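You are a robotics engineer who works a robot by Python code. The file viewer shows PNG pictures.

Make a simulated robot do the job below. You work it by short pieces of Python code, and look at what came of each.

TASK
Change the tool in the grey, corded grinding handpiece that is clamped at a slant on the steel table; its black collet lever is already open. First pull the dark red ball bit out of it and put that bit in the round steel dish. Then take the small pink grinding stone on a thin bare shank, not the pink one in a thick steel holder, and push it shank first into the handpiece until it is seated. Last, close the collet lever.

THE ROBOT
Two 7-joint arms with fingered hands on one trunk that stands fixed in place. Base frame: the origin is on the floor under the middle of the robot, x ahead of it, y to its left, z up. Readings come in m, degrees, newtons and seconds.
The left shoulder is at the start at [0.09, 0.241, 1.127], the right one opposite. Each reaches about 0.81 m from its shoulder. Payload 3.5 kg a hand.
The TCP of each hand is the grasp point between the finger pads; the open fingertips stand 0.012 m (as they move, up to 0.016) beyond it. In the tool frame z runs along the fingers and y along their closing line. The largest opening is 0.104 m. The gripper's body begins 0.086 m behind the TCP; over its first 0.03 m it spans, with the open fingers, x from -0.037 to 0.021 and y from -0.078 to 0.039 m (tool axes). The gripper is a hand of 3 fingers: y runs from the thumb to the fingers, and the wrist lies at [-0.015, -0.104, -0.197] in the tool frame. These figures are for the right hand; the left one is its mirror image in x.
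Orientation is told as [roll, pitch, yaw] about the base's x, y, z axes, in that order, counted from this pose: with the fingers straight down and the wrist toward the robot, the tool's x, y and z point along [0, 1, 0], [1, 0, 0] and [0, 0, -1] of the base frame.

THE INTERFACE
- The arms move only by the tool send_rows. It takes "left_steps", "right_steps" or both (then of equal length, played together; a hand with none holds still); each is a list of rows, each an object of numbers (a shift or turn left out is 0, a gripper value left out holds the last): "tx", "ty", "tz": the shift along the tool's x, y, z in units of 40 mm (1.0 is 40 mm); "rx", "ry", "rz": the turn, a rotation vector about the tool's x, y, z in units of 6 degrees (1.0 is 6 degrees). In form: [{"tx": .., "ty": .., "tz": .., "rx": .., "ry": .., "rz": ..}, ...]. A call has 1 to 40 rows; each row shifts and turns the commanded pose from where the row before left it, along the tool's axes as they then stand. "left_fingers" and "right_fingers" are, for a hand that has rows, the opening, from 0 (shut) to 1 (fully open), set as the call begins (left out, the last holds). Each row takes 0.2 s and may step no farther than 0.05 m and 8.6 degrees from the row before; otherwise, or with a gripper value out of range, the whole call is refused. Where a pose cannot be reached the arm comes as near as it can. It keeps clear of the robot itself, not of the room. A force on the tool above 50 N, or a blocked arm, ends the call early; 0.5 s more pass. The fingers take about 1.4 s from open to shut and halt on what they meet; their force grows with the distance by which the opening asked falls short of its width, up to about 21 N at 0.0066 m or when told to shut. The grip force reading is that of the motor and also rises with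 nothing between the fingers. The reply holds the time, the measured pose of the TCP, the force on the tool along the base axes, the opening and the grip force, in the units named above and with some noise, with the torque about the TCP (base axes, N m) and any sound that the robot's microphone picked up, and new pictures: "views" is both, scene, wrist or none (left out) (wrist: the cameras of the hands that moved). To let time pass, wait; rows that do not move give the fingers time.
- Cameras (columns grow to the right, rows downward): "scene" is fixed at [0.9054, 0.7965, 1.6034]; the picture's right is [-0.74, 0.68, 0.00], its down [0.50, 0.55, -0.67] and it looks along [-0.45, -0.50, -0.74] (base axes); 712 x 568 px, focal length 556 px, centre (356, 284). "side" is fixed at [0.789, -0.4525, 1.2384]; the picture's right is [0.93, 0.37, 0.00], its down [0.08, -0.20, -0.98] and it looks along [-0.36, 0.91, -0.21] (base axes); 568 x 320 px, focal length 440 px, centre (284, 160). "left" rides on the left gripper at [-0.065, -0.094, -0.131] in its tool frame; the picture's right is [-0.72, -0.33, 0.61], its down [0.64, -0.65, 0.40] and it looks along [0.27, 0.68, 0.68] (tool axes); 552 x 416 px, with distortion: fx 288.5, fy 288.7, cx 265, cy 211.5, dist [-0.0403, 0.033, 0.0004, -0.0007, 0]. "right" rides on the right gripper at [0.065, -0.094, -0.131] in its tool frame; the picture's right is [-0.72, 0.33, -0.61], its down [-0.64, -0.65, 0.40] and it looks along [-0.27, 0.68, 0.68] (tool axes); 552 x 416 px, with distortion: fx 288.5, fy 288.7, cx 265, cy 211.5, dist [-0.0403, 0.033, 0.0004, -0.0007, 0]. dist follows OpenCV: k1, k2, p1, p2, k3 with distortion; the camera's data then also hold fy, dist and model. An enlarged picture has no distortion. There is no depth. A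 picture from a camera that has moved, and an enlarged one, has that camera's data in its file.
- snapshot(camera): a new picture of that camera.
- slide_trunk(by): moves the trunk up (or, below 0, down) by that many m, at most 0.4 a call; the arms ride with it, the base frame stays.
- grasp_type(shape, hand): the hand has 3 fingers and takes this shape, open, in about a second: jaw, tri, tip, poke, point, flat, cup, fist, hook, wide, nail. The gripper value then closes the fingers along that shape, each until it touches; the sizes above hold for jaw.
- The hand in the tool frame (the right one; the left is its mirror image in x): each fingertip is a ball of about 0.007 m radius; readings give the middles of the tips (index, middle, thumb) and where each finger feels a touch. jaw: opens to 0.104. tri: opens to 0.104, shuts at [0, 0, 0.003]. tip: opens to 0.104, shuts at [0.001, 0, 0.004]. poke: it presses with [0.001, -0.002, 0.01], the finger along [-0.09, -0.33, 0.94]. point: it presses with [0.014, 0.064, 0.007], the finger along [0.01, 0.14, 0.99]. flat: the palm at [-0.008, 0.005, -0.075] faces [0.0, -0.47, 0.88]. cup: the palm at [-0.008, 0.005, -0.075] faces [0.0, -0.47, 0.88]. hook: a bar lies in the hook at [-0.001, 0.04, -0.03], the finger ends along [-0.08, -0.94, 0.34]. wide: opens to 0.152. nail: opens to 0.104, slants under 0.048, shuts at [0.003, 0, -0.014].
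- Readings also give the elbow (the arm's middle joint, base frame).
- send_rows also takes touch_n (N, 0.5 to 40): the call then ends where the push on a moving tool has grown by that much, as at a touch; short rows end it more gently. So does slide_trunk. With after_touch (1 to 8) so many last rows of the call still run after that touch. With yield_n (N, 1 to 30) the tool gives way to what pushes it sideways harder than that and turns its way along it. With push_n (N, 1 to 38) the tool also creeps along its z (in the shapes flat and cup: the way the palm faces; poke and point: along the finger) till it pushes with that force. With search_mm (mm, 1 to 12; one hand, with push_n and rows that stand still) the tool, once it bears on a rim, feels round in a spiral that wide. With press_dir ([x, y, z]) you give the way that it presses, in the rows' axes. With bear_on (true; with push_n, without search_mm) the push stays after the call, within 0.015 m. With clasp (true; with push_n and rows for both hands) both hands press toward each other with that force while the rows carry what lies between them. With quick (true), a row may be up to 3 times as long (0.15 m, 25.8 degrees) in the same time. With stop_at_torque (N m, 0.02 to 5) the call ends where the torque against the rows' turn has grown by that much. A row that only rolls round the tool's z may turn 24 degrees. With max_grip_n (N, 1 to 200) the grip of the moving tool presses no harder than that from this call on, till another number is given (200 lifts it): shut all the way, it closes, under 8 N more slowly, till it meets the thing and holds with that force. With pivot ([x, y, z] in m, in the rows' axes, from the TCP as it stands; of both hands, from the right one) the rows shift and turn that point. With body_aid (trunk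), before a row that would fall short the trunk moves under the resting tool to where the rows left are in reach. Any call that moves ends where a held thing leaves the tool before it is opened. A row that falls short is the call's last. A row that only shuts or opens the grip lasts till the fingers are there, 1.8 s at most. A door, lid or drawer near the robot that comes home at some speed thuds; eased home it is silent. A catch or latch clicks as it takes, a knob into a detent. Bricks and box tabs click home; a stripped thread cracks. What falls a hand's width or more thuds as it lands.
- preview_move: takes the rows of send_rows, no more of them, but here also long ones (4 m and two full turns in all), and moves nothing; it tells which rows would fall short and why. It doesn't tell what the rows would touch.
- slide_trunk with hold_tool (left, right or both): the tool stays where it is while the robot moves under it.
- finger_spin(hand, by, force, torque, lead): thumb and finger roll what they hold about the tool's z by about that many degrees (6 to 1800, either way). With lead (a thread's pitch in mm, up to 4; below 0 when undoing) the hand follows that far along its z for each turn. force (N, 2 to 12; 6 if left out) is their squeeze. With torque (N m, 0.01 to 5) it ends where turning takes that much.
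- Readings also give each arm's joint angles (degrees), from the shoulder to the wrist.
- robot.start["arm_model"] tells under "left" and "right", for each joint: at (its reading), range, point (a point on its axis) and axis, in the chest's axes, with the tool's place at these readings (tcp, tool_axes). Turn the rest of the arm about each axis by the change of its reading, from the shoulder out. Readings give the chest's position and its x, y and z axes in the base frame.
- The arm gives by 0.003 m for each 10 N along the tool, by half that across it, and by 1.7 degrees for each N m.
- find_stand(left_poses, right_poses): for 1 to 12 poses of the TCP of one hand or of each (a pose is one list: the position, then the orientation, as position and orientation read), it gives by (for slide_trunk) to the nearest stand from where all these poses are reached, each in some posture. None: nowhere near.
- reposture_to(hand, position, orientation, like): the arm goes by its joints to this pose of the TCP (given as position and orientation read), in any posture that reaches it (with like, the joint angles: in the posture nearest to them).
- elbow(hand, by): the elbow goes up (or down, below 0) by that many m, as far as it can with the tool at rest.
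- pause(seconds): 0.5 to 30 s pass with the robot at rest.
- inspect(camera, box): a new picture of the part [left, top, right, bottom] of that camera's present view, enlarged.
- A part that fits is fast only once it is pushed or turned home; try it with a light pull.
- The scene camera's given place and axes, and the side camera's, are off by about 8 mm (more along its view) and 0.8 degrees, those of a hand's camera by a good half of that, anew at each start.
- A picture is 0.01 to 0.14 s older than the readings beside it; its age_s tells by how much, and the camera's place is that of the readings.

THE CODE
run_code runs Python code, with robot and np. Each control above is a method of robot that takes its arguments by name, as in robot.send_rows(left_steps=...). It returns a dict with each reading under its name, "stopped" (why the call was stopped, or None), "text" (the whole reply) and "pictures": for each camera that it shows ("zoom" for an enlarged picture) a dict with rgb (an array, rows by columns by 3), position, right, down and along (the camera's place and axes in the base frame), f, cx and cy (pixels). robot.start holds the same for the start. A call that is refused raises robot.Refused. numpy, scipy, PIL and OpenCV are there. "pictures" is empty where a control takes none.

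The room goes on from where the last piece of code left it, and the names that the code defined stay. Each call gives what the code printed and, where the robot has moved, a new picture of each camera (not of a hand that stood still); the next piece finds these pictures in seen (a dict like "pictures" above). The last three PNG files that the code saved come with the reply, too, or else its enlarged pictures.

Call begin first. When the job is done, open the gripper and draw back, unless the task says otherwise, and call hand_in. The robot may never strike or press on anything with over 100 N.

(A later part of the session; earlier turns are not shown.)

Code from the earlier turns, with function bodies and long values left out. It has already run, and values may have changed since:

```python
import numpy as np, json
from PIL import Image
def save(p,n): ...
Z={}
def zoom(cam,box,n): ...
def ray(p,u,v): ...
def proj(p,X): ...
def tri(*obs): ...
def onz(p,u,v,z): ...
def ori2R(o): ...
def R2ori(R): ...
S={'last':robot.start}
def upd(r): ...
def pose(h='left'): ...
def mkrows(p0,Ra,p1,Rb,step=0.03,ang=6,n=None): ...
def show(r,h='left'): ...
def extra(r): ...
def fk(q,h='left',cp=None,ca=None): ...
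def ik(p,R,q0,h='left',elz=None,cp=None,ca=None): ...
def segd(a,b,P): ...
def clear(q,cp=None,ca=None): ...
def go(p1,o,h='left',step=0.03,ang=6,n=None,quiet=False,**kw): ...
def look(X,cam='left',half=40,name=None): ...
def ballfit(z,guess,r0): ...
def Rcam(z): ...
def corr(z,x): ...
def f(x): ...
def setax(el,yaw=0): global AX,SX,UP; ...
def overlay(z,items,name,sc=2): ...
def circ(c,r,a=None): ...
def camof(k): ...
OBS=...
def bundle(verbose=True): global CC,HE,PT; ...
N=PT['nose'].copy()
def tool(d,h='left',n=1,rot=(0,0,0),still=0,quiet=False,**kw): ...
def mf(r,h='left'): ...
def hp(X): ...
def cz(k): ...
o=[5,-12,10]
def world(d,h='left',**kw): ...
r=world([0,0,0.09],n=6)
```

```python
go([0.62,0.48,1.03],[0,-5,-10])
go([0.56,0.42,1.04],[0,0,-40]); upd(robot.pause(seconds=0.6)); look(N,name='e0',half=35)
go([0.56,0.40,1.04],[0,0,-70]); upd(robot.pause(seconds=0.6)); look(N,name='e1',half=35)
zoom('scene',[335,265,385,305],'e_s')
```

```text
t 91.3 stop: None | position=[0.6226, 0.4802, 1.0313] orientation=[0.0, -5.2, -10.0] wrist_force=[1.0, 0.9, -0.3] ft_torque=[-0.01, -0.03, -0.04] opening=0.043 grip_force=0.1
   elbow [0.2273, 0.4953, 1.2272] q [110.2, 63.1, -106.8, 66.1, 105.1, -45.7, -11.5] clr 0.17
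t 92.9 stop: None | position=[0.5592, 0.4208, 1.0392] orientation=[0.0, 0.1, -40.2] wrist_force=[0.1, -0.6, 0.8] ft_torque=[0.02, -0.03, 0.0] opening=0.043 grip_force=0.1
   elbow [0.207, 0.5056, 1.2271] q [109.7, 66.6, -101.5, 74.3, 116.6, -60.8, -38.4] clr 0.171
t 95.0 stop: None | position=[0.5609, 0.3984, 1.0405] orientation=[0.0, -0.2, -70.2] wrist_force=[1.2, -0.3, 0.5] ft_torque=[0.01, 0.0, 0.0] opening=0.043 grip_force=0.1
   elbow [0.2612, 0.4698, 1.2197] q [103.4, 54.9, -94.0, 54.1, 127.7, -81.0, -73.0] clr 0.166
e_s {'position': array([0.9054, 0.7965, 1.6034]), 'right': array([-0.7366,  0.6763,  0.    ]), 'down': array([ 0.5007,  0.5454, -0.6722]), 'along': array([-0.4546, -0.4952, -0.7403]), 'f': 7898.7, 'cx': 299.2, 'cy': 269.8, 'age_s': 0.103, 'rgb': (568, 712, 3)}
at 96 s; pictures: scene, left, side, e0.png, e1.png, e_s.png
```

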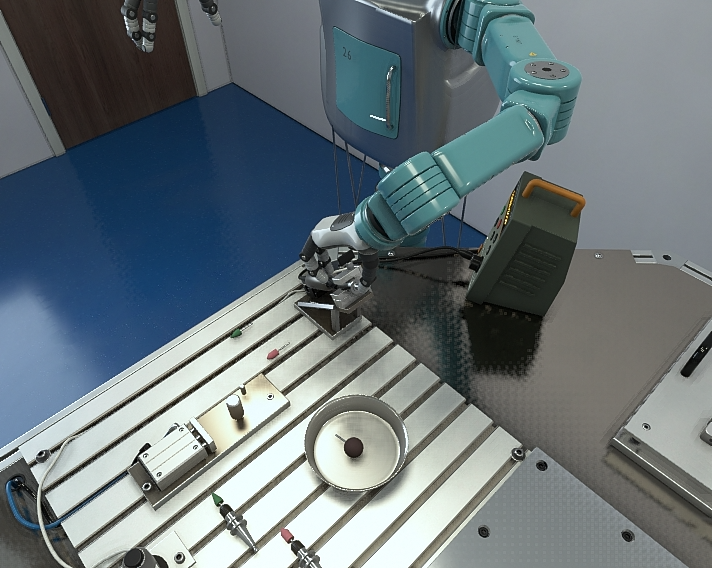

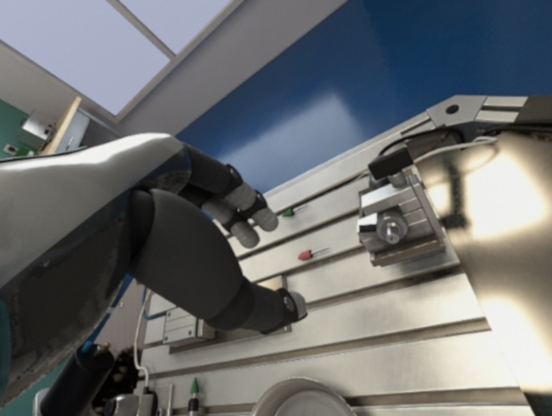

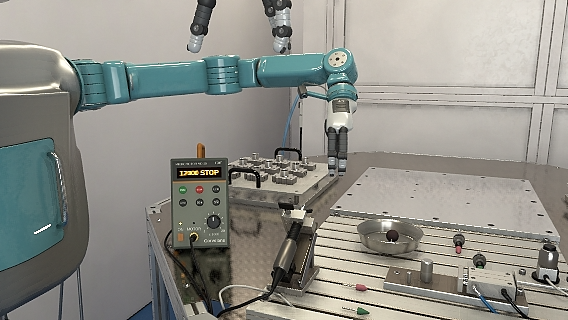

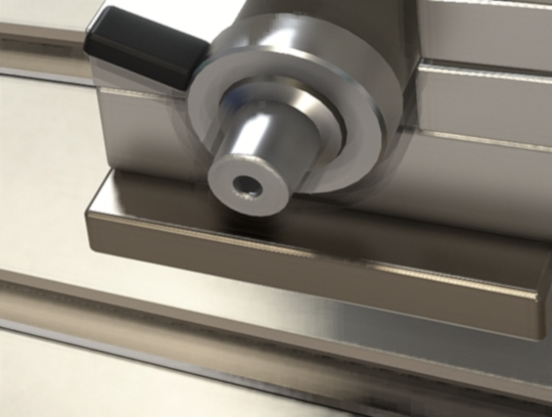

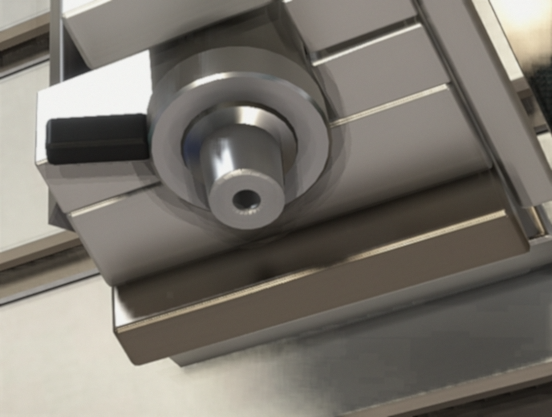

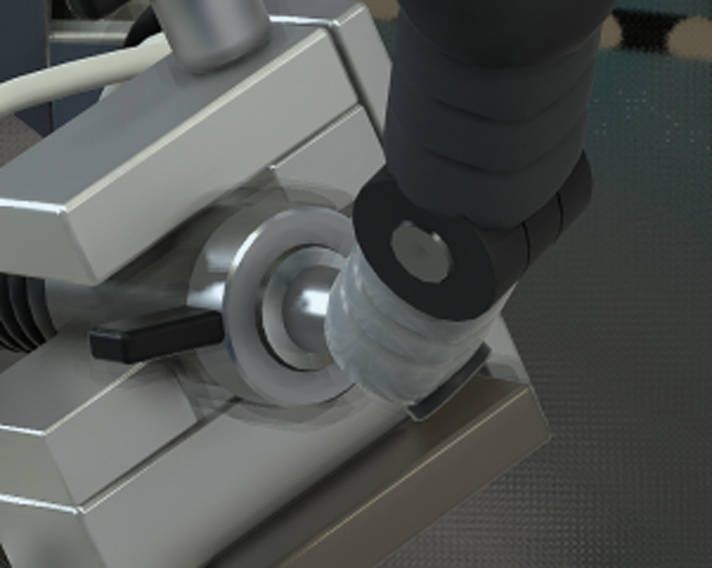

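```python
OBS['nose']+=[('e0',247.5,186),('e1',246.5,201)]
go([0.58,0.33,1.03],[0,0,-90])
r=upd(robot.slide_trunk(by=-0.07,hold_tool='left')); show(r); print(S['chest position'],S['left_elbow'],S['left_joint angles'],clear(S['left_joint angles']))
go([0.61,0.31,0.98],[0,0,-90])
upd(robot.grasp_type(shape='tip',hand='left'))
tool([0,0,0],left_fingers=0.3,still=4)
```

```text
t 96.9 stop: None | position=[0.5784, 0.3311, 1.0283] orientation=[-0.2, 0.0, -90.1] wrist_force=[0.0, 0.0, -1.2] ft_torque=[0.0, -0.02, 0.0] opening=0.043 grip_force=0.1
   elbow [0.3202, 0.4124, 1.2183] q [102.6, 40.0, -96.0, 41.3, 131.6, -90.5, -88.3] clr 0.183
t 98.7 stop: None | position=[0.5783, 0.3314, 1.0304] orientation=[-0.1, -0.1, -90.1] wrist_force=[-0.1, -0.4, -0.6] ft_torque=[0.01, 0.0, -0.02] opening=0.043 grip_force=0.1
[0.0681, 0.0003, 1.1368] [0.3155, 0.431, 1.1813] [113.1, 44.6, -94.2, 49.8, 130.7, -94.1, -80.4] 0.139
t 99.7 stop: None | position=[0.6102, 0.3111, 0.9786] orientation=[-0.2, -0.1, -90.1] wrist_force=[0.4, 0.4, 0.6] ft_torque=[0.01, -0.03, 0.04] opening=0.043 grip_force=0.1
   elbow [0.3465, 0.3963, 1.1559] q [106.3, 36.0, -92.9, 37.9, 129.4, -92.0, -86.2] clr 0.148
t 102.9 stop: None | position=[0.6103, 0.3112, 0.9789] orientation=[-0.1, -0.1, -90.1] wrist_force=[0.3, -0.5, 0.0] ft_torque=[-0.02, 0.03, 0.05] opening=0.0318 grip_force=0.1
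   > left joints allow a turn about the tool's z of: [10.0, -220.0]
at 103 s; pictures: scene, right, left, side
```

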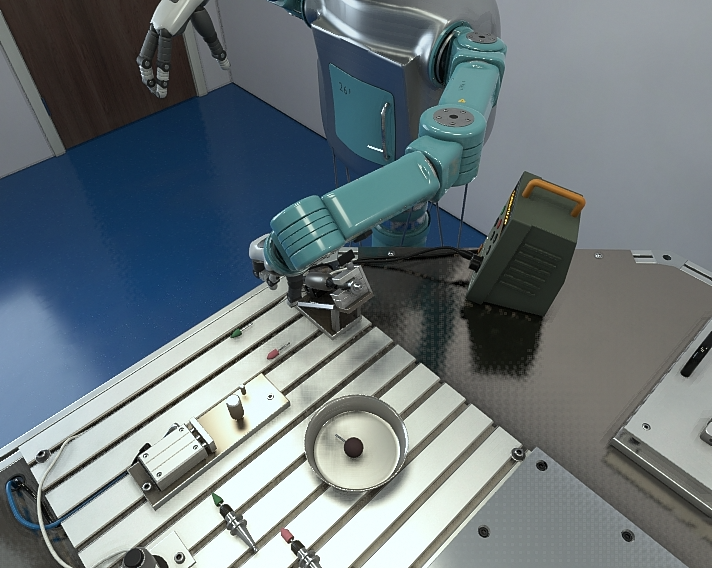

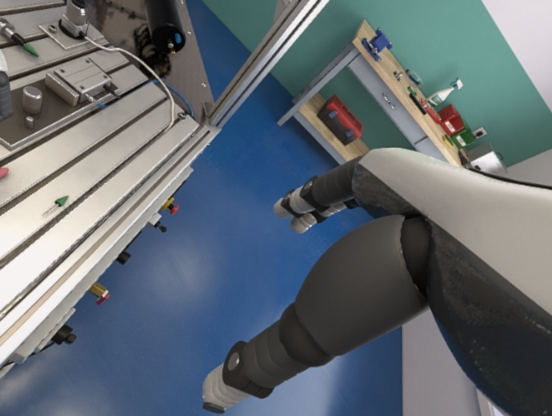

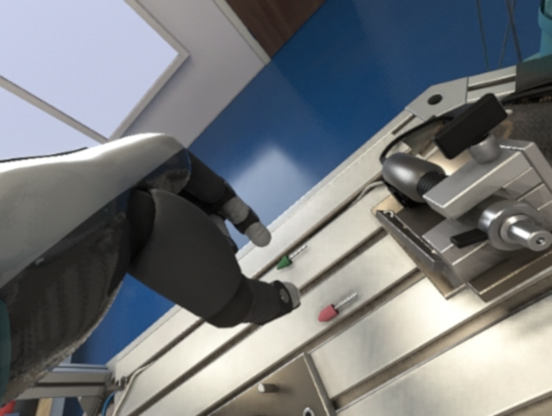

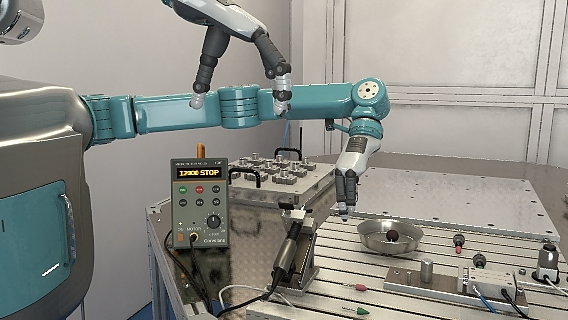

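```python
W1=tri((cz('s1'),343,122),(cz('d2'),240,135),(cz('l2'),380,18)); W2=tri((cz('s1'),415,75),(cz('d2'),146,125),(cz('l2'),470,68)); print(W1,W2)
C1=tri((cz('s2'),172,255),(cz('d2'),325,178),(cz('l2'),292,99)); C2=tri((cz('s2'),183,473),(cz('d2'),375,227)); C3=tri((cz('s2'),258,567),(cz('d2'),398,253),(cz('l2'),213,244))
print(C1,hp(C1[0]),C2,hp(C2[0]),C3,hp(C3[0]),hp(W1[0]),hp(W2[0]))
CP=np.array([W1[0],W2[0],(W1[0]+W2[0])/2,C1[0],C2[0],C3[0],N])
def clear2(q,cp=None,ca=None):
    t,R,pts=fk(q,'left',cp,ca); cam=t+R@[-0.065,-0.094,-0.131]
    return round(min(segd(pts[3],pts[4],CP),segd(pts[4],pts[5],CP)),3),round(np.linalg.norm(CP-cam,axis=1).min(),3)
def chest(dz):
    cp=np.array(S['chest position'])+[-0.30*dz,0,dz]; a=np.arcsin(S['chest axes'][2][0])-0.93*dz
    return cp,[[np.cos(a),0,-np.sin(a)],[0,1,0],[np.sin(a),0,np.cos(a)]]
for dz in (0,-0.03,-0.06,-0.09):
  for o in ([0,0,-90],[8,0,-90],[0,-10,-90],[0,10,-90]):
    cp,ca=chest(dz); q,e,pts=ik(np.array([0.641,0.299,0.839]),ori2R(o),S['left_joint angles'],elz=1.2,cp=cp,ca=ca)
    print(dz,o,q.round(0),round(e,4),pts[3],pts[5],clear(q,cp,ca),clear2(q,cp,ca))
```

```text
(array([0.5001, 0.3139, 0.978 ]), array([0.0004, 0.0004, 0.0005])) (array([0.4686, 0.3129, 0.9774]), array([0.0003, 0.0003, 0.0003]))
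(array([0.5188, 0.3372, 0.9594]), array([0.0009, 0.0009, 0.0006])) [-0.0289  0.0158  0.0204] (array([0.5321, 0.3565, 0.937 ]), array([0.0022, 0.0022])) [-0.0247  0.0292 -0.0088] (array([0.5326, 0.3723, 0.9243]), array([0.0006, 0.0006, 0.0006])) [-0.0183  0.0297 -0.0281] [-0.0385 -0.003   0.0486] [-0.0396 -0.0344  0.0486]
0 [0, 0, -90] [  92.   21.  -94.   11.  132.  -86. -104.] 0.0072 [0.3751 0.3234 1.0842] [0.6407 0.3991 1.0392] 0.166 (np.float64(0.104), np.float64(0.055))
0 [8, 0, -90] [ 101.   29. -129.   33.  164.  -70. -109.] 0.0001 [0.3619 0.3683 1.1153] [0.6282 0.4033 1.0365] 0.152 (np.float64(0.119), np.float64(0.048))
0 [0, -10, -90] [  89.   24.  -91.   11.  139.  -87. -108.] 0.0132 [0.3688 0.3379 1.0752] [0.6285 0.4273 1.0218] 0.158 (np.float64(0.093), np.float64(0.048))
0 [0, 10, -90] [  95.   18. -114.   12.  141.  -83. -101.] 0.0023 [0.3801 0.3085 1.0921] [0.651  0.3664 1.0522] 0.174 (np.float64(0.107), np.float64(0.063))
-0.03 [0, 0, -90] [ 100.   21. -126.   14.  162.  -87. -105.] 0.0017 [0.3846 0.3297 1.0721] [0.6525 0.4025 1.0369] 0.157 (np.float64(0.106), np.float64(0.063))
-0.03 [8, 0, -90] [ 110.   33. -132.   44.  164.  -67. -106.] 0.0001 [0.3608 0.3883 1.1173] [0.6283 0.4033 1.0365] 0.139 (np.float64(0.122), np.float64(0.048))
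-0.03 [0, -10, -90] [  94.   25.  -95.   11.  142.  -91. -106.] 0.0072 [0.3794 0.3403 1.0589] [0.6409 0.4314 1.0185] 0.148 (np.float64(0.087), np.float64(0.055))
-0.03 [0, 10, -90] [ 108.   22. -140.   30.  164.  -76. -100.] 0.0002 [0.3836 0.3373 1.11  ] [0.6556 0.3675 1.0515] 0.163 (np.float64(0.124), np.float64(0.065))
-0.06 [0, 0, -90] [ 110.   28. -131.   30.  164.  -82. -101.] 0.0002 [0.3828 0.362  1.0833] [0.6556 0.4033 1.0364] 0.142 (np.float64(0.114), np.float64(0.066))
-0.06 [8, 0, -90] [ 118.   36. -135.   51.  164.  -66. -104.] 0.0001 [0.3593 0.4007 1.1137] [0.6283 0.4033 1.0365] 0.128 (np.float64(0.122), np.float64(0.048))
-0.06 [0, -10, -90] [ 101.   25. -118.   13.  163.  -93. -106.] 0.0019 [0.3883 0.3461 1.0453] [0.652  0.4349 1.016 ] 0.141 (np.float64(0.086), np.float64(0.063))
-0.06 [0, 10, -90] [ 117.   25. -143.   40.  164.  -74.  -97.] 0.0001 [0.3835 0.3534 1.1143] [0.6558 0.3675 1.0515] 0.151 (np.float64(0.129), np.float64(0.066))
-0.09 [0, 0, -90] [ 119.   31. -134.   39.  164.  -80.  -98.] 0.0001 [0.3809 0.3788 1.0825] [0.6558 0.4033 1.0364] 0.131 (np.float64(0.115), np.float64(0.066))
-0.09 [8, 0, -90] [ 126.   38. -137.   56.  164.  -66. -101.] 0.0001 [0.3575 0.4092 1.1068] [0.6283 0.4033 1.0365] 0.119 (np.float64(0.121), np.float64(0.048))
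-0.09 [0, -10, -90] [ 111.   32. -121.   29.  164.  -88. -102.] 0.0002 [0.3836 0.3793 1.0492] [0.6556 0.4359 1.0153] 0.128 (np.float64(0.095), np.float64(0.066))
-0.09 [0, 10, -90] [ 125.   27. -145.   46.  164.  -74.  -95.] 0.0001 [0.3825 0.3631 1.1112] [0.6558 0.3675 1.0515] 0.14 (np.float64(0.13), np.float64(0.066))
at 103 s; pictures: none, as the robot has not moved
```

```python
go([0.635,0.305,0.97],[0,0,-90])
r=upd(robot.slide_trunk(by=-0.08,hold_tool='left')); show(r); print(S['chest position'],S['left_elbow'],S['left_joint angles'],clear(S['left_joint angles']),clear2(S['left_joint angles']))
go([0.641,0.299,0.92],[0,0,-90]); upd(robot.pause(seconds=0.6)); PK=np.array([0.632,0.299,0.8345]); look(PK,name='p0',half=35)
go([0.641,0.299,0.87],[0,0,-90],step=0.02); print(clear2(S['left_joint angles'])); upd(robot.pause(seconds=0.6)); look(PK,name='p1',half=40)
zoom('side',[325,255,395,315],'p1d')
```

```text
t 103.9 stop: None | position=[0.6306, 0.3039, 0.971] orientation=[0.0, 0.0, -90.0] wrist_force=[0.4, 0.1, -0.2] ft_torque=[0.0, -0.01, -0.01] opening=0.032 grip_force=0.1
   elbow [0.376, 0.3261, 1.1478] q [105.0, 21.7, -89.9, 10.3, 125.9, -99.9, -96.9] clr 0.179
t 105.0 stop: None | position=[0.6321, 0.3052, 0.9717] orientation=[0.0, 0.0, -90.1] wrist_force=[-0.4, 0.1, 0.7] ft_torque=[0.01, -0.03, 0.03] opening=0.032 grip_force=0.1
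[0.0743, -0.0001, 1.1219] [0.3859, 0.3109, 1.1448] [107.1, 18.5, -92.7, 3.4, 127.9, -103.1, -99.2] 0.177 (np.float64(0.177), np.float64(0.161))
t 106.2 stop: None | position=[0.6379, 0.2979, 0.919] orientation=[0.0, 0.0, -90.0] wrist_force=[0.0, 0.1, 1.3] ft_torque=[0.01, 0.01, -0.02] opening=0.032 grip_force=0.0
   elbow [0.3842, 0.3212, 1.1189] q [100.5, 21.6, -79.6, 11.6, 116.6, -96.7, -97.6] clr 0.166
t 107.1 stop: None | position=[0.638, 0.2978, 0.9194] orientation=[0.0, 0.0, -90.0] wrist_force=[0.8, -0.3, -0.1] ft_torque=[-0.02, 0.02, 0.0] opening=0.032 grip_force=0.0
   elbow [0.3842, 0.3212, 1.1189] q [100.5, 21.5, -79.7, 11.5, 116.7, -96.7, -97.6] clr 0.166
(np.float64(0.146), np.float64(0.117))
p1d {'position': array([ 0.789 , -0.4525,  1.2384]), 'right': array([0.9296, 0.3686, 0.    ]), 'down': array([ 0.0783, -0.1974, -0.9772]), 'along': array([-0.3602,  0.9084, -0.2123]), 'f': 2344.5, 'cx': -121.3, 'cy': -506.7, 'age_s': 0.064, 'rgb': (320, 568, 3)}
at 108 s; pictures: scene, right, left, side, p0.png, p1.png, p1d.png
```

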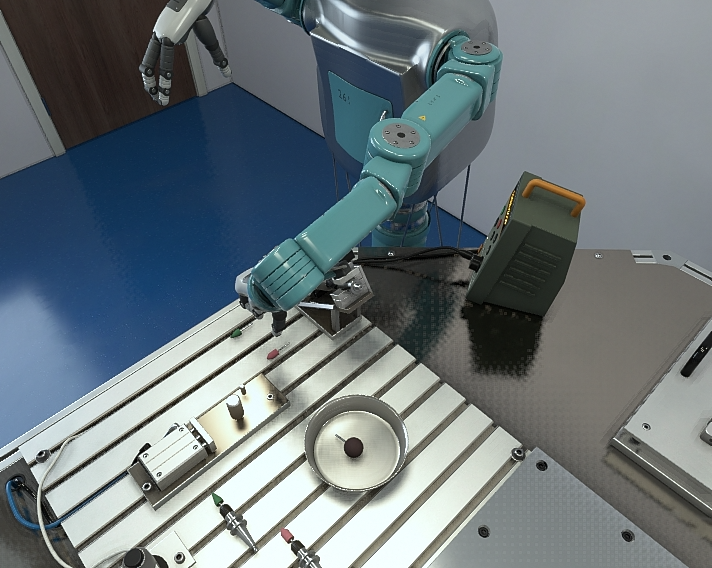

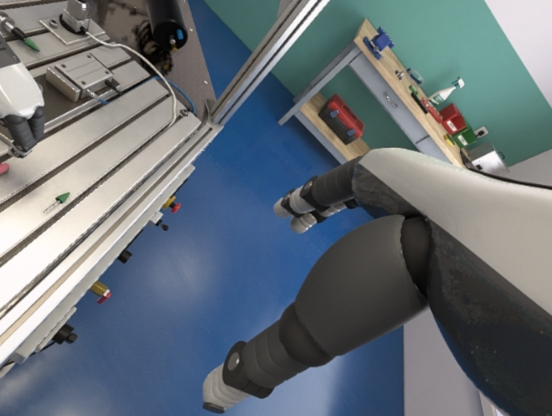

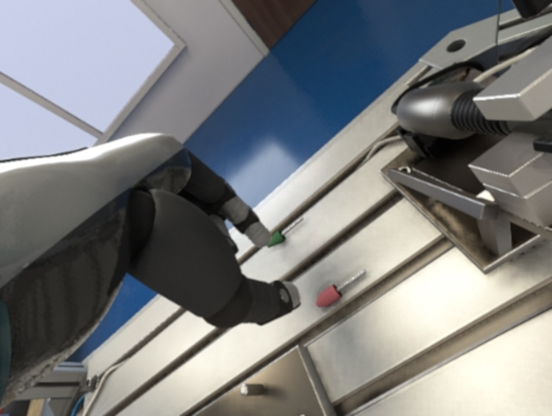

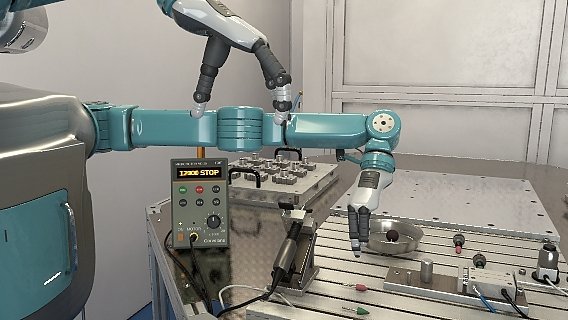

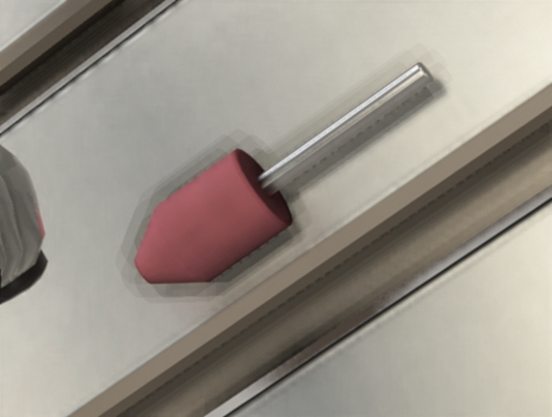

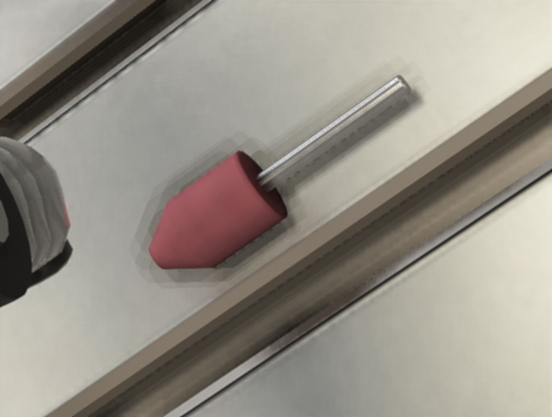

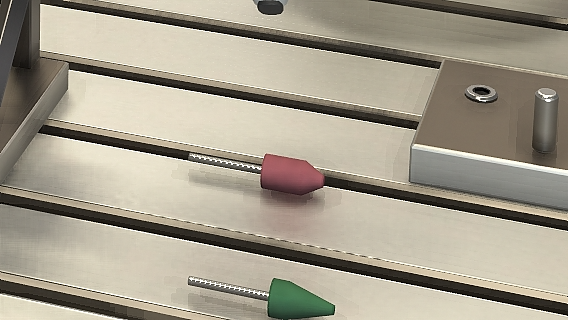

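```python
r=go([0.605,0.30,0.96],[0,0,-90]); extra(r)
r=upd(robot.slide_trunk(by=-0.08,hold_tool='left')); show(r); extra(r); print(S['chest position'],S['left_elbow'],S['left_joint angles'],clear(S['left_joint angles']),clear2(S['left_joint angles']))
p,R=pose(); print(robot.preview_move(left_steps=mkrows(p,R,[0.641,0.299,0.92],ori2R([0,0,-90]))+mkrows(np.array([0.641,0.299,0.92]),R,[0.641,0.299,0.835],R))['text'])
```

```text
t 108.8 stop: None | position=[0.6047, 0.298, 0.9592] orientation=[0.0, 0.2, -89.9] wrist_force=[-0.5, 0.0, 0.7] ft_torque=[-0.02, 0.03, 0.02] opening=0.032 grip_force=0.1
   elbow [0.3423, 0.4132, 1.134] q [105.2, 40.6, -87.4, 48.9, 125.1, -89.2, -80.1] clr 0.126
   > left joints allow a turn about the tool's z of: [20.0, -220.0]
t 110.7 stop: None | position=[0.6052, 0.2989, 0.9612] orientation=[0.1, 0.1, -89.9] wrist_force=[-0.2, -0.5, 0.2] ft_torque=[0.02, -0.01, 0.02] opening=0.032 grip_force=0.0
[0.1045, 0.0005, 1.0445] [0.354, 0.4345, 1.0806] [117.2, 45.5, -83.0, 58.2, 124.5, -95.1, -70.2] 0.091 (np.float64(0.174), np.float64(0.141))
every row is in reach
left fingertips at the last pose, as now bent (base frame): [[0.641, 0.277, 0.83], [0.65, 0.304, 0.881], [0.64, 0.324, 0.831]]
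at 111 s; pictures: scene, right, left, side
```

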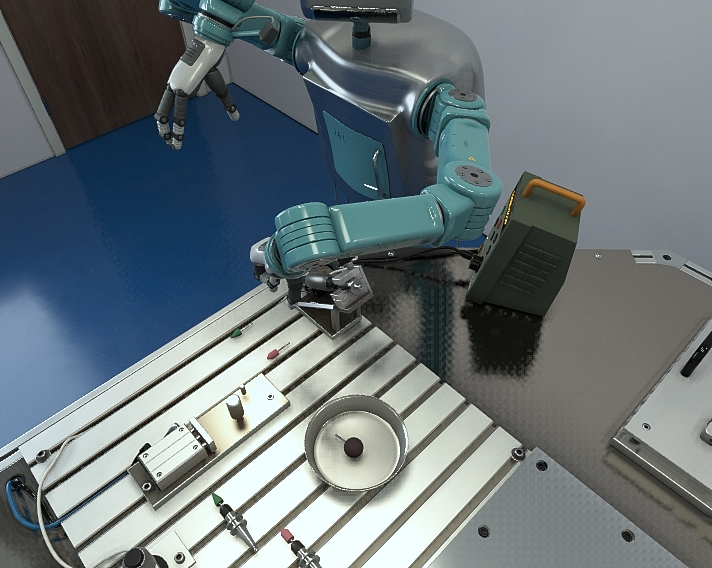

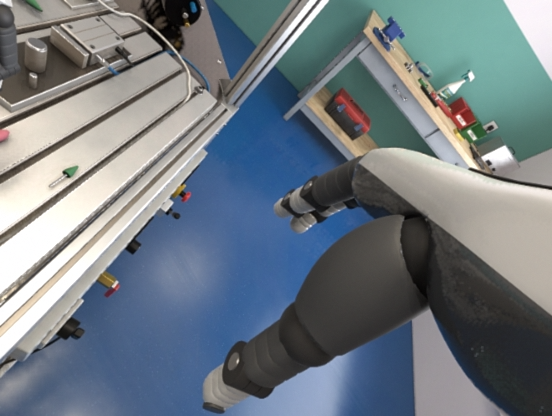

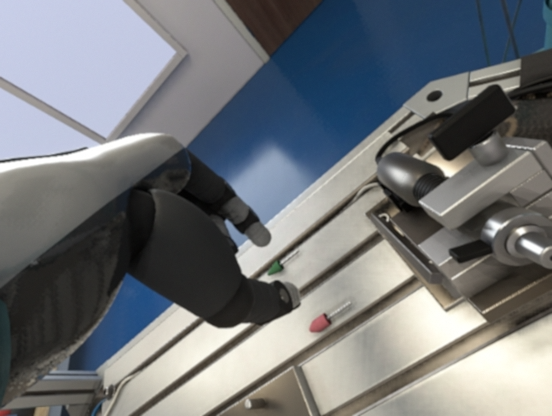

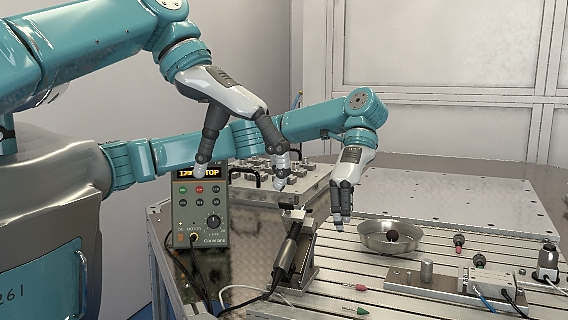

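```python
r=upd(robot.elbow(hand='left',by=0.035)); print(S['left_elbow'],S['left_joint angles'],clear(S['left_joint angles']))
go([0.641,0.299,0.93],[0,0,-90])
r=go([0.641,0.299,0.865],[0,0,-90],step=0.02); extra(r); print(clear2(S['left_joint angles'])); upd(robot.pause(seconds=0.6)); look(PK,name='p2',half=45)
zoom('side',[325,255,395,315],'p1d'); print(S['left_fingertips'])
```

```text
[0.3472, 0.4307, 1.1138] [128.9, 45.0, -106.3, 58.4, 139.2, -88.6, -75.8] 0.104
t 112.8 stop: None | position=[0.6399, 0.2997, 0.931] orientation=[-0.1, 0.0, -89.9] wrist_force=[0.4, 0.8, 0.0] ft_torque=[0.0, -0.02, 0.02] opening=0.032 grip_force=0.0
   elbow [0.3767, 0.3981, 1.0963] q [122.1, 36.4, -104.6, 41.8, 139.0, -91.6, -83.3] clr 0.126
t 114.0 stop: None | position=[0.6422, 0.2992, 0.8645] orientation=[0.0, 0.1, -89.9] wrist_force=[-0.1, 0.1, 0.6] ft_torque=[0.02, 0.0, 0.01] opening=0.032 grip_force=0.1
   elbow [0.3767, 0.4048, 1.0652] q [115.1, 38.1, -104.6, 45.3, 138.1, -84.4, -86.4] clr 0.114
   > left joints allow a turn about the tool's z of: [10.0, -220.0]
(np.float64(0.119), np.float64(0.082))
p1d {'position': array([ 0.789 , -0.4525,  1.2384]), 'right': array([0.9296, 0.3686, 0.    ]), 'down': array([ 0.0783, -0.1974, -0.9772]), 'along': array([-0.3602,  0.9084, -0.2123]), 'f': 2344.5, 'cx': -121.3, 'cy': -506.7, 'age_s': 0.073, 'rgb': (320, 568, 3)}
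[[-0.0002, 0.0231, 0.0042], [0.0094, -0.0047, -0.0473], [0.0001, -0.0244, 0.0028]]
at 115 s; pictures: scene, left, side, p2.png, p1d.png
```

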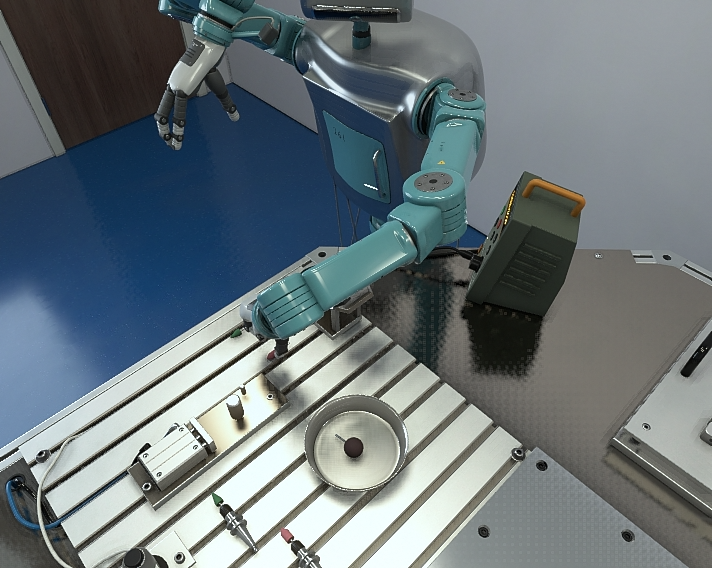

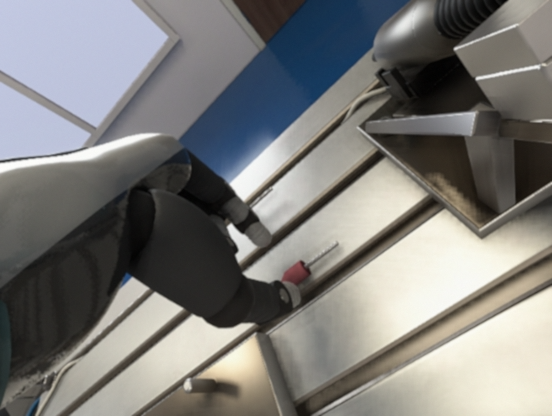

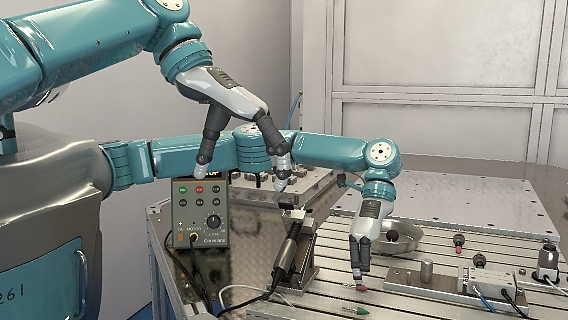

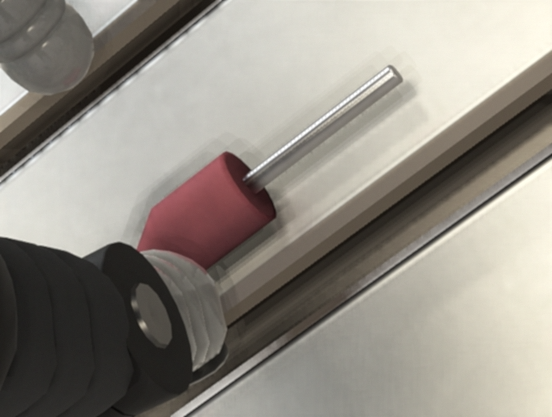

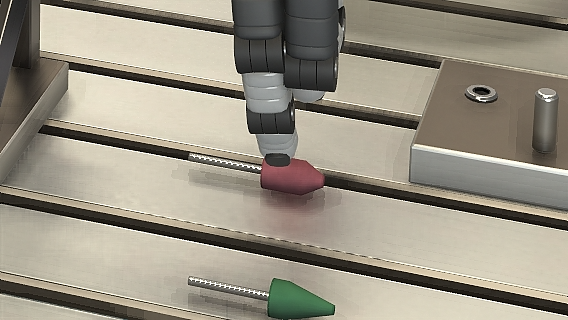

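```python
OBS['pend']+=[('p0',424,72),('p2',394,74)]
OBS['ptip']+=[('p0',143,271)]
OBS['pbase']=[('p0',265,187),('p2',250,186),('d3',291,108),('s3',494,336)]
bundle()
for k in ('p0','p2'):
    z=cz(k); print([ (onz(z,u,v,PT['pend'][2])) for n in ('pend','pbase') for kk,u,v in OBS[n] if kk==k])
d=PT['ptip']-PT['pbase']; d/=np.linalg.norm(d)
overlay(cz('p2'),[([PT['pend'],PT['ptip']],(0,255,0)),(circ(PT['pbase'],0.0062,np.array([1.,0,0])),(0,255,0)),(circ(PT['pbase']+[0.013,0,0],0.0062,np.array([1.,0,0])),(0,255,0))],'p2o')
```

```text
[[ 0.0006  0.0037 -0.0055]
 [ 0.0017  0.0003 -0.0158]
 [-0.0033 -0.0002 -0.003 ]] [[ 0.2031 -0.0405 -0.3613]
 [ 0.2577 -0.0047  1.2221]
 [ 0.3458 -0.053  -0.1665]]
ball [0.5031 0.3953 0.972 ] [0.3 0.7 0.4 1.2 1.3 0.9 0.9 2.4 1.9 1.9 1.6 1. ]
nose [0.5031 0.3729 0.9578] [1.3 0.7 1.2 0.6 1.8 0.9 0.6 0.9 2.9 1.1 1.6 1.2 3.1]
tail [0.5032 0.2073 0.8516] [0.8 1.4 0.6 0.6]
ptip [0.6543 0.2995 0.836 ] [0.1 0.4 1.9 3.9]
pend [0.6068 0.2996 0.8356] [1.2 0.9 2.3 0.8 4.7 1.2]
gtip [0.6738 0.2196 0.8358] [0.8 0.6 0.7]
gend [0.6264 0.2189 0.835 ] [0.4 1.  1.1]
pbase [0.633  0.2998 0.8355] [3.6 2.4 0.2 0.3]
[array([0.6048, 0.3005, 0.8356]), array([0.6314, 0.3007, 0.8356])]
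[array([0.6072, 0.2991, 0.8356]), array([0.6341, 0.2993, 0.8356])]
at 115 s; pictures: p2o.png
```

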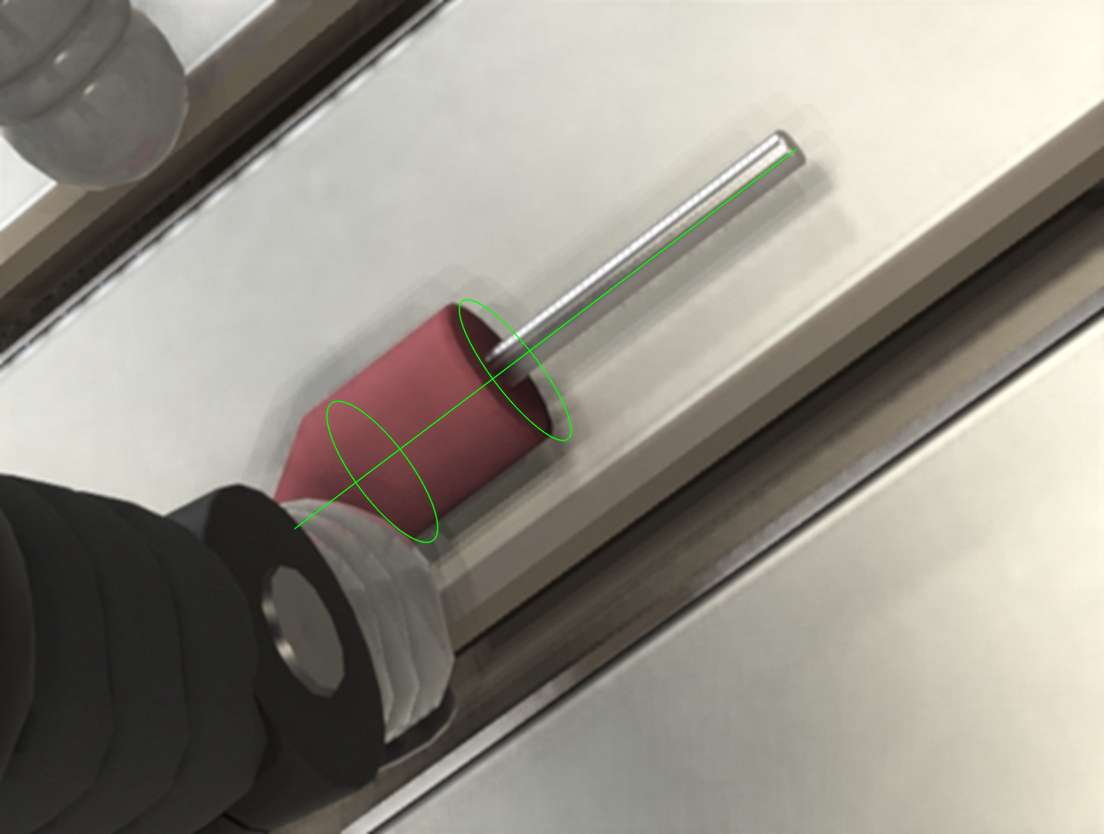

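```python
tool([0,0,0],left_fingers=0.22,still=3,quiet=True)
go([0.6413,0.2993,0.848],[0,0,-90],step=0.004,touch_n=4)
for i in range(10):
    r=world([0,0,-0.0012],still=3,quiet=True); print(S['left_position'],r['left_mean force'],r.get('left_touch'))
    if r['left_mean force'][2]>0.8: break
print(S['left_fingertips'])
look(PK+[0.005,0,0],name='p3',half=45); zoom('side',[325,255,395,315],'p1d')
```

```text
t 117.3 stop: None | position=[0.6422, 0.2992, 0.8476] orientation=[0.0, 0.1, -89.9] wrist_force=[-0.1, 0.1, -0.3] ft_torque=[-0.02, -0.07, -0.01] opening=0.0219 grip_force=0.1
   elbow [0.3774, 0.4047, 1.0602] q [113.1, 38.5, -104.1, 45.9, 137.5, -82.9, -87.1] clr 0.111
[0.6412, 0.2992, 0.8467] [-0.33, -0.24, -0.13] None
[0.6403, 0.2994, 0.8454] [-0.26, -0.02, -0.2] None
[0.6412, 0.2998, 0.8445] [-0.02, 0.16, -0.01] None
[0.6413, 0.3001, 0.8423] [0.09, -0.25, 0.23] None
[0.6407, 0.2997, 0.8415] [0.03, 0.28, 1.94] [None, None, [-0.0039, -0.0223, 0.012]]
[[-0.0001, 0.0182, 0.0024], [0.0094, -0.0047, -0.0473], [-0.0006, -0.0196, 0.003]]
p1d {'position': array([ 0.789 , -0.4525,  1.2384]), 'right': array([0.9296, 0.3686, 0.    ]), 'down': array([ 0.0783, -0.1974, -0.9772]), 'along': array([-0.3602,  0.9084, -0.2123]), 'f': 2344.5, 'cx': -121.3, 'cy': -506.7, 'age_s': 0.101, 'rgb': (320, 568, 3)}
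at 122 s; pictures: scene, left, side, p3.png, p1d.png
```

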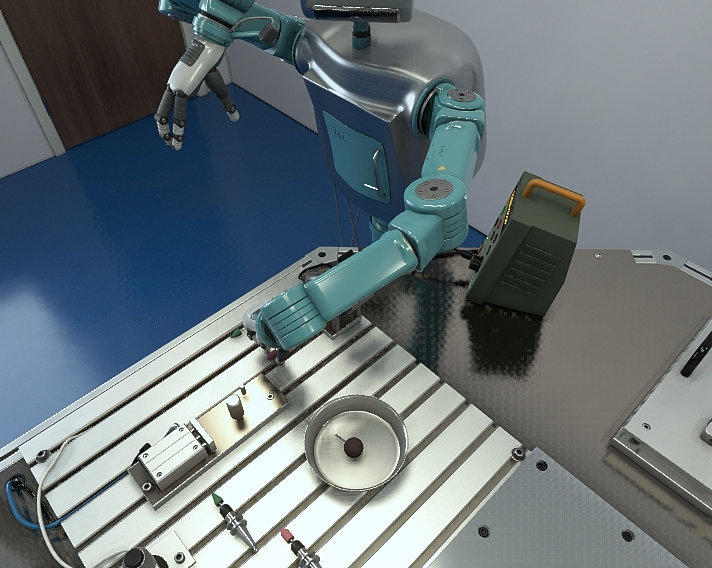

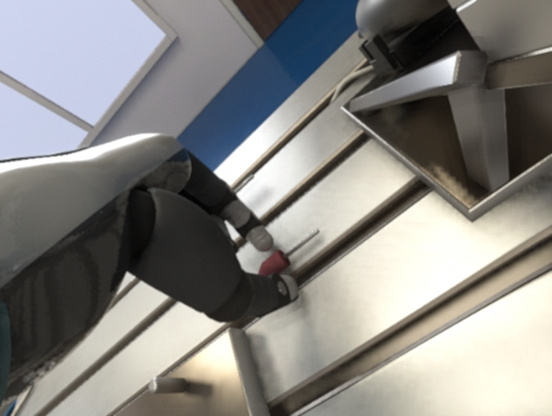

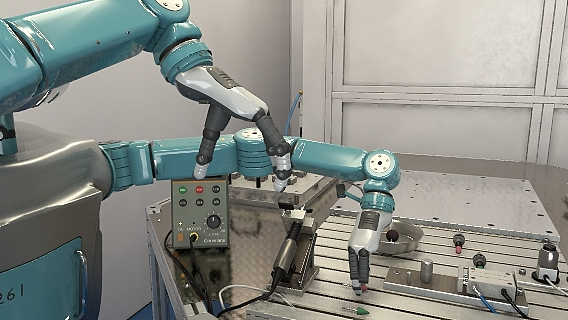

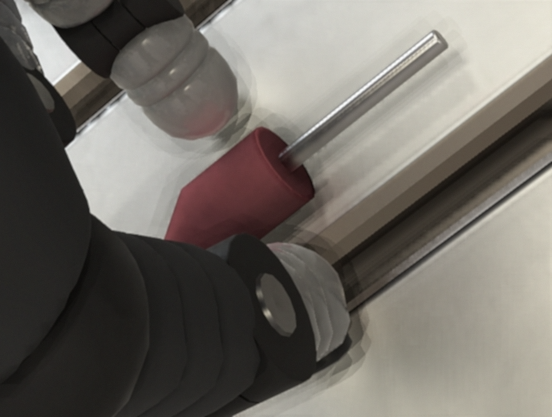

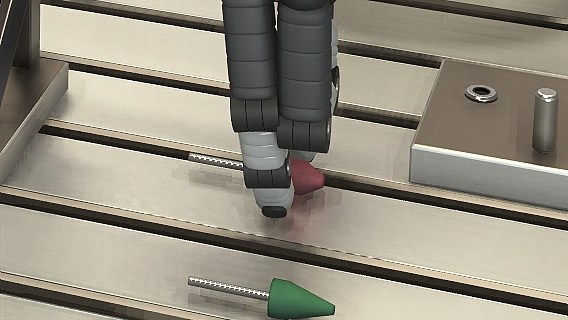

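```python
r=world([0,0,0.0005],still=3,quiet=True); print(S['left_position'],r['left_mean force'],r.get('left_touch'))
r=tool([0,0,0],left_fingers=0.0,max_grip_n=6,still=8); print(r['left_mean force'],S['left_fingertips'])
look(PK+[0.005,0,0],name='p4',half=45); zoom('side',[325,255,395,315],'p1d')
```

```text
[0.6407, 0.2996, 0.8417] [0.29, 0.02, 1.58] [[-0.0024, 0.0205, 0.0123], None, None]
t 125.3 stop: None | position=[0.6407, 0.3007, 0.8427] orientation=[0.0, 0.1, -89.9] wrist_force=[-0.5, -0.5, 2.2] ft_torque=[-0.01, 0.03, 0.03] opening=0.0057 grip_force=5.9
   > left_touch: [[-0.0009, 0.0065, 0.0065], -, [-0.0003, -0.0062, 0.0053]]
   > left joints allow a turn about the tool's z of: [10.0, -220.0]
[-0.15, -0.3, 1.88] [[-0.0007, 0.0101, 0.0047], [0.0086, -0.0028, -0.0558], [0.0006, -0.0111, 0.0022]]
p1d {'position': array([ 0.789 , -0.4525,  1.2384]), 'right': array([0.9296, 0.3686, 0.    ]), 'down': array([ 0.0783, -0.1974, -0.9772]), 'along': array([-0.3602,  0.9084, -0.2123]), 'f': 2344.5, 'cx': -121.3, 'cy': -506.7, 'age_s': 0.063, 'rgb': (320, 568, 3)}
at 125 s; pictures: scene, left, side, p4.png, p1d.png
```

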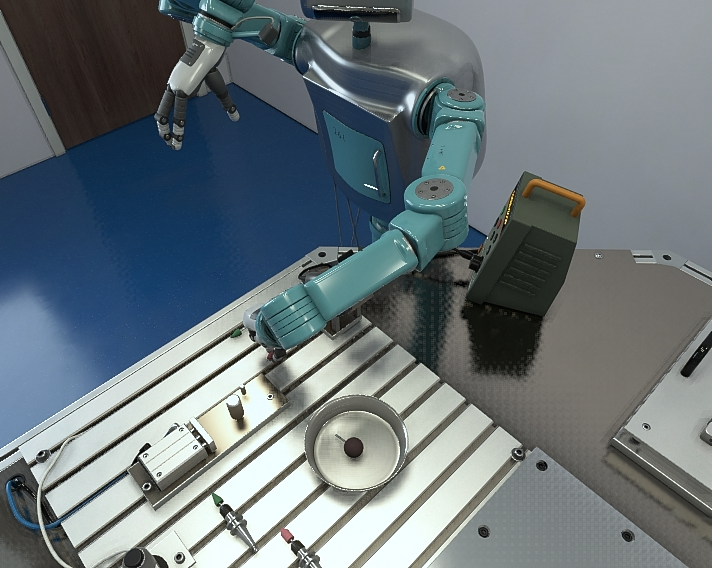

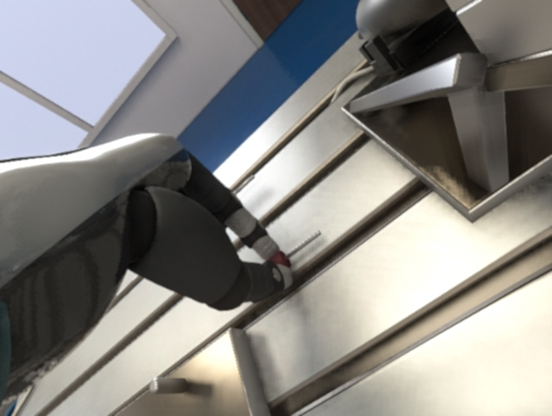

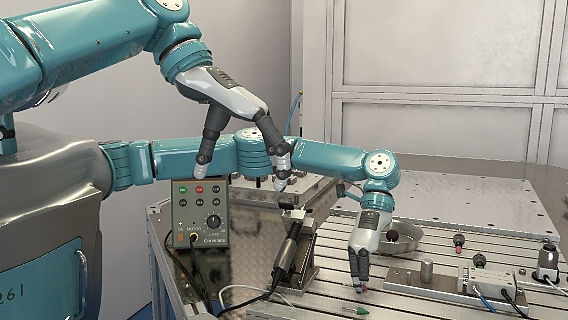

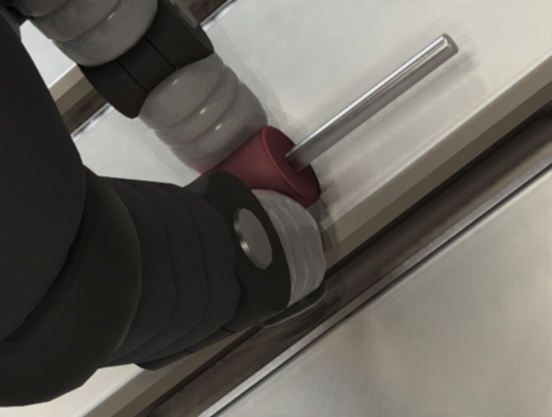

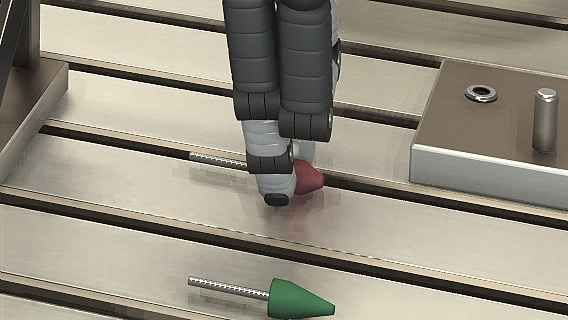

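```python
r=tool([0,0,0],left_fingers=0.0,max_grip_n=10,still=4); print(r['left_mean force'],S['left_fingertips'])
r=world([0,0,0.01],n=4,still=3); print(r['left_mean force'],S['left_fingertips'])
p,R=pose(); look(p+R@[-0.005,0,0.007],name='p5',half=45); zoom('side',[325,255,395,315],'p1d')
```

```text
t 126.4 stop: None | position=[0.6407, 0.3007, 0.8425] orientation=[0.0, 0.1, -89.9] wrist_force=[0.2, 0.5, 0.6] ft_torque=[0.0, 0.04, 0.01] opening=0.0067 grip_force=9.9
   > left_touch: [[-0.0002, 0.0048, 0.0051], -, [0.0004, -0.0058, 0.0043]]
   > left joints allow a turn about the tool's z of: [10.0, -220.0]
[-0.31, -0.05, 1.83] [[-0.0014, 0.0083, 0.0041], [0.0099, -0.002, -0.0574], [0.0006, -0.0111, 0.0022]]
t 127.9 stop: None | position=[0.6407, 0.2989, 0.8508] orientation=[0.1, 0.1, -89.9] wrist_force=[-0.1, 0.3, 0.9] ft_torque=[-0.04, 0.03, 0.0] opening=0.0066 grip_force=10.3
   > left_touch: [[-0.001, 0.005, 0.0055], -, [0.0, -0.0066, 0.0045]]
   > left joints allow a turn about the tool's z of: [10.0, -220.0]
[-0.12, -0.05, 0.08] [[-0.0014, 0.0083, 0.0041], [0.0099, -0.002, -0.0574], [0.0006, -0.0111, 0.0022]]
p1d {'position': array([ 0.789 , -0.4525,  1.2384]), 'right': array([0.9296, 0.3686, 0.    ]), 'down': array([ 0.0783, -0.1974, -0.9772]), 'along': array([-0.3602,  0.9084, -0.2123]), 'f': 2344.5, 'cx': -121.3, 'cy': -506.7, 'age_s': 0.073, 'rgb': (320, 568, 3)}
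at 128 s; pictures: scene, left, side, p5.png, p1d.png
```

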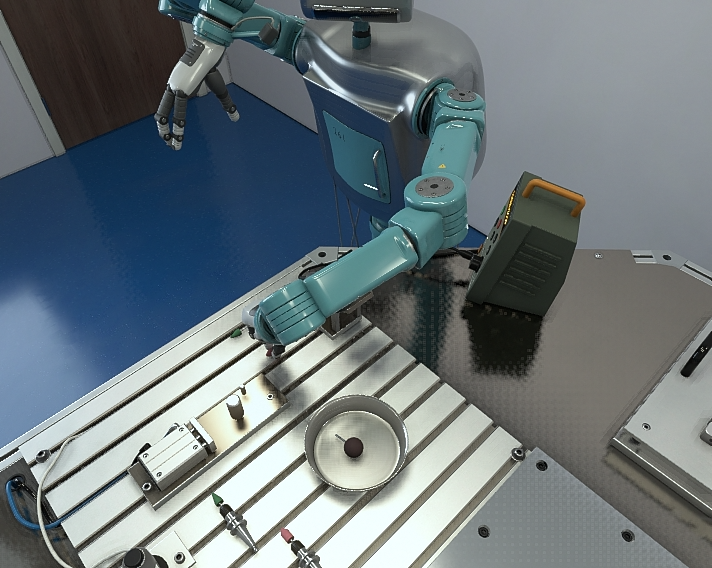

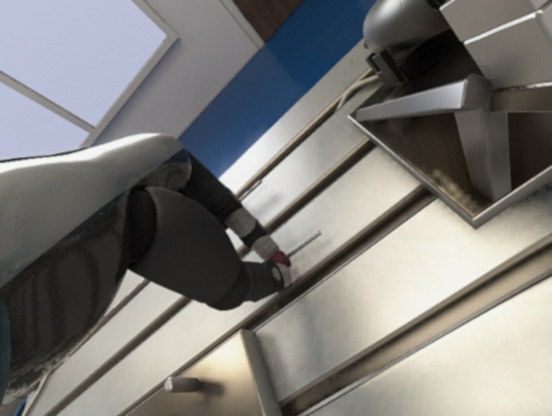

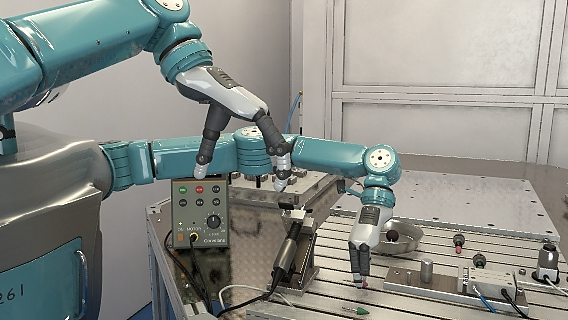

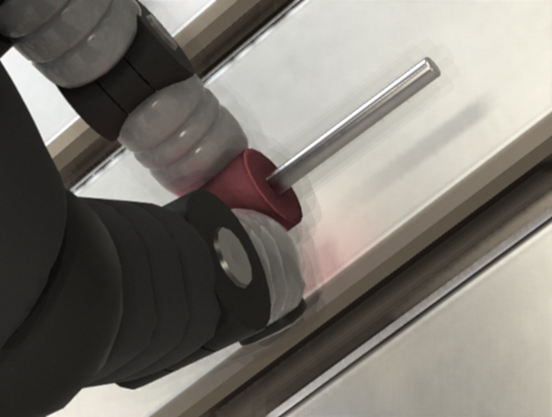

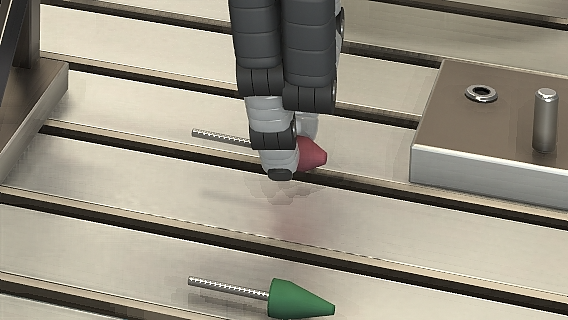

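```python
def fixz(name,box=[255,205,350,277]):
    r=upd(robot.inspect(camera='left',box=box)); z=r['pictures']['zoom']; z['tcp']=pose(); Z[name]=z; save(z,name+'.png'); return z
upd(robot.snapshot(camera='left')); a=fixz('k0')
upd(robot.pause(seconds=6)); upd(robot.snapshot(camera='left')); b=fixz('k1')
print(S['left_opening'],S['left_grip_force'],S['left_touch'])
Image.fromarray(np.hstack([a['rgb'],b['rgb'],np.clip(128+2*(a['rgb'].astype(int)-b['rgb']),0,255).astype(np.uint8)])).save('diff.png')
```

```text
0.0052 9.8 [[-0.0002, 0.0048, 0.0056], None, [0.0, -0.0058, 0.0053]]
at 134 s; pictures: scene, side, k0.png, k1.png, diff.png
```

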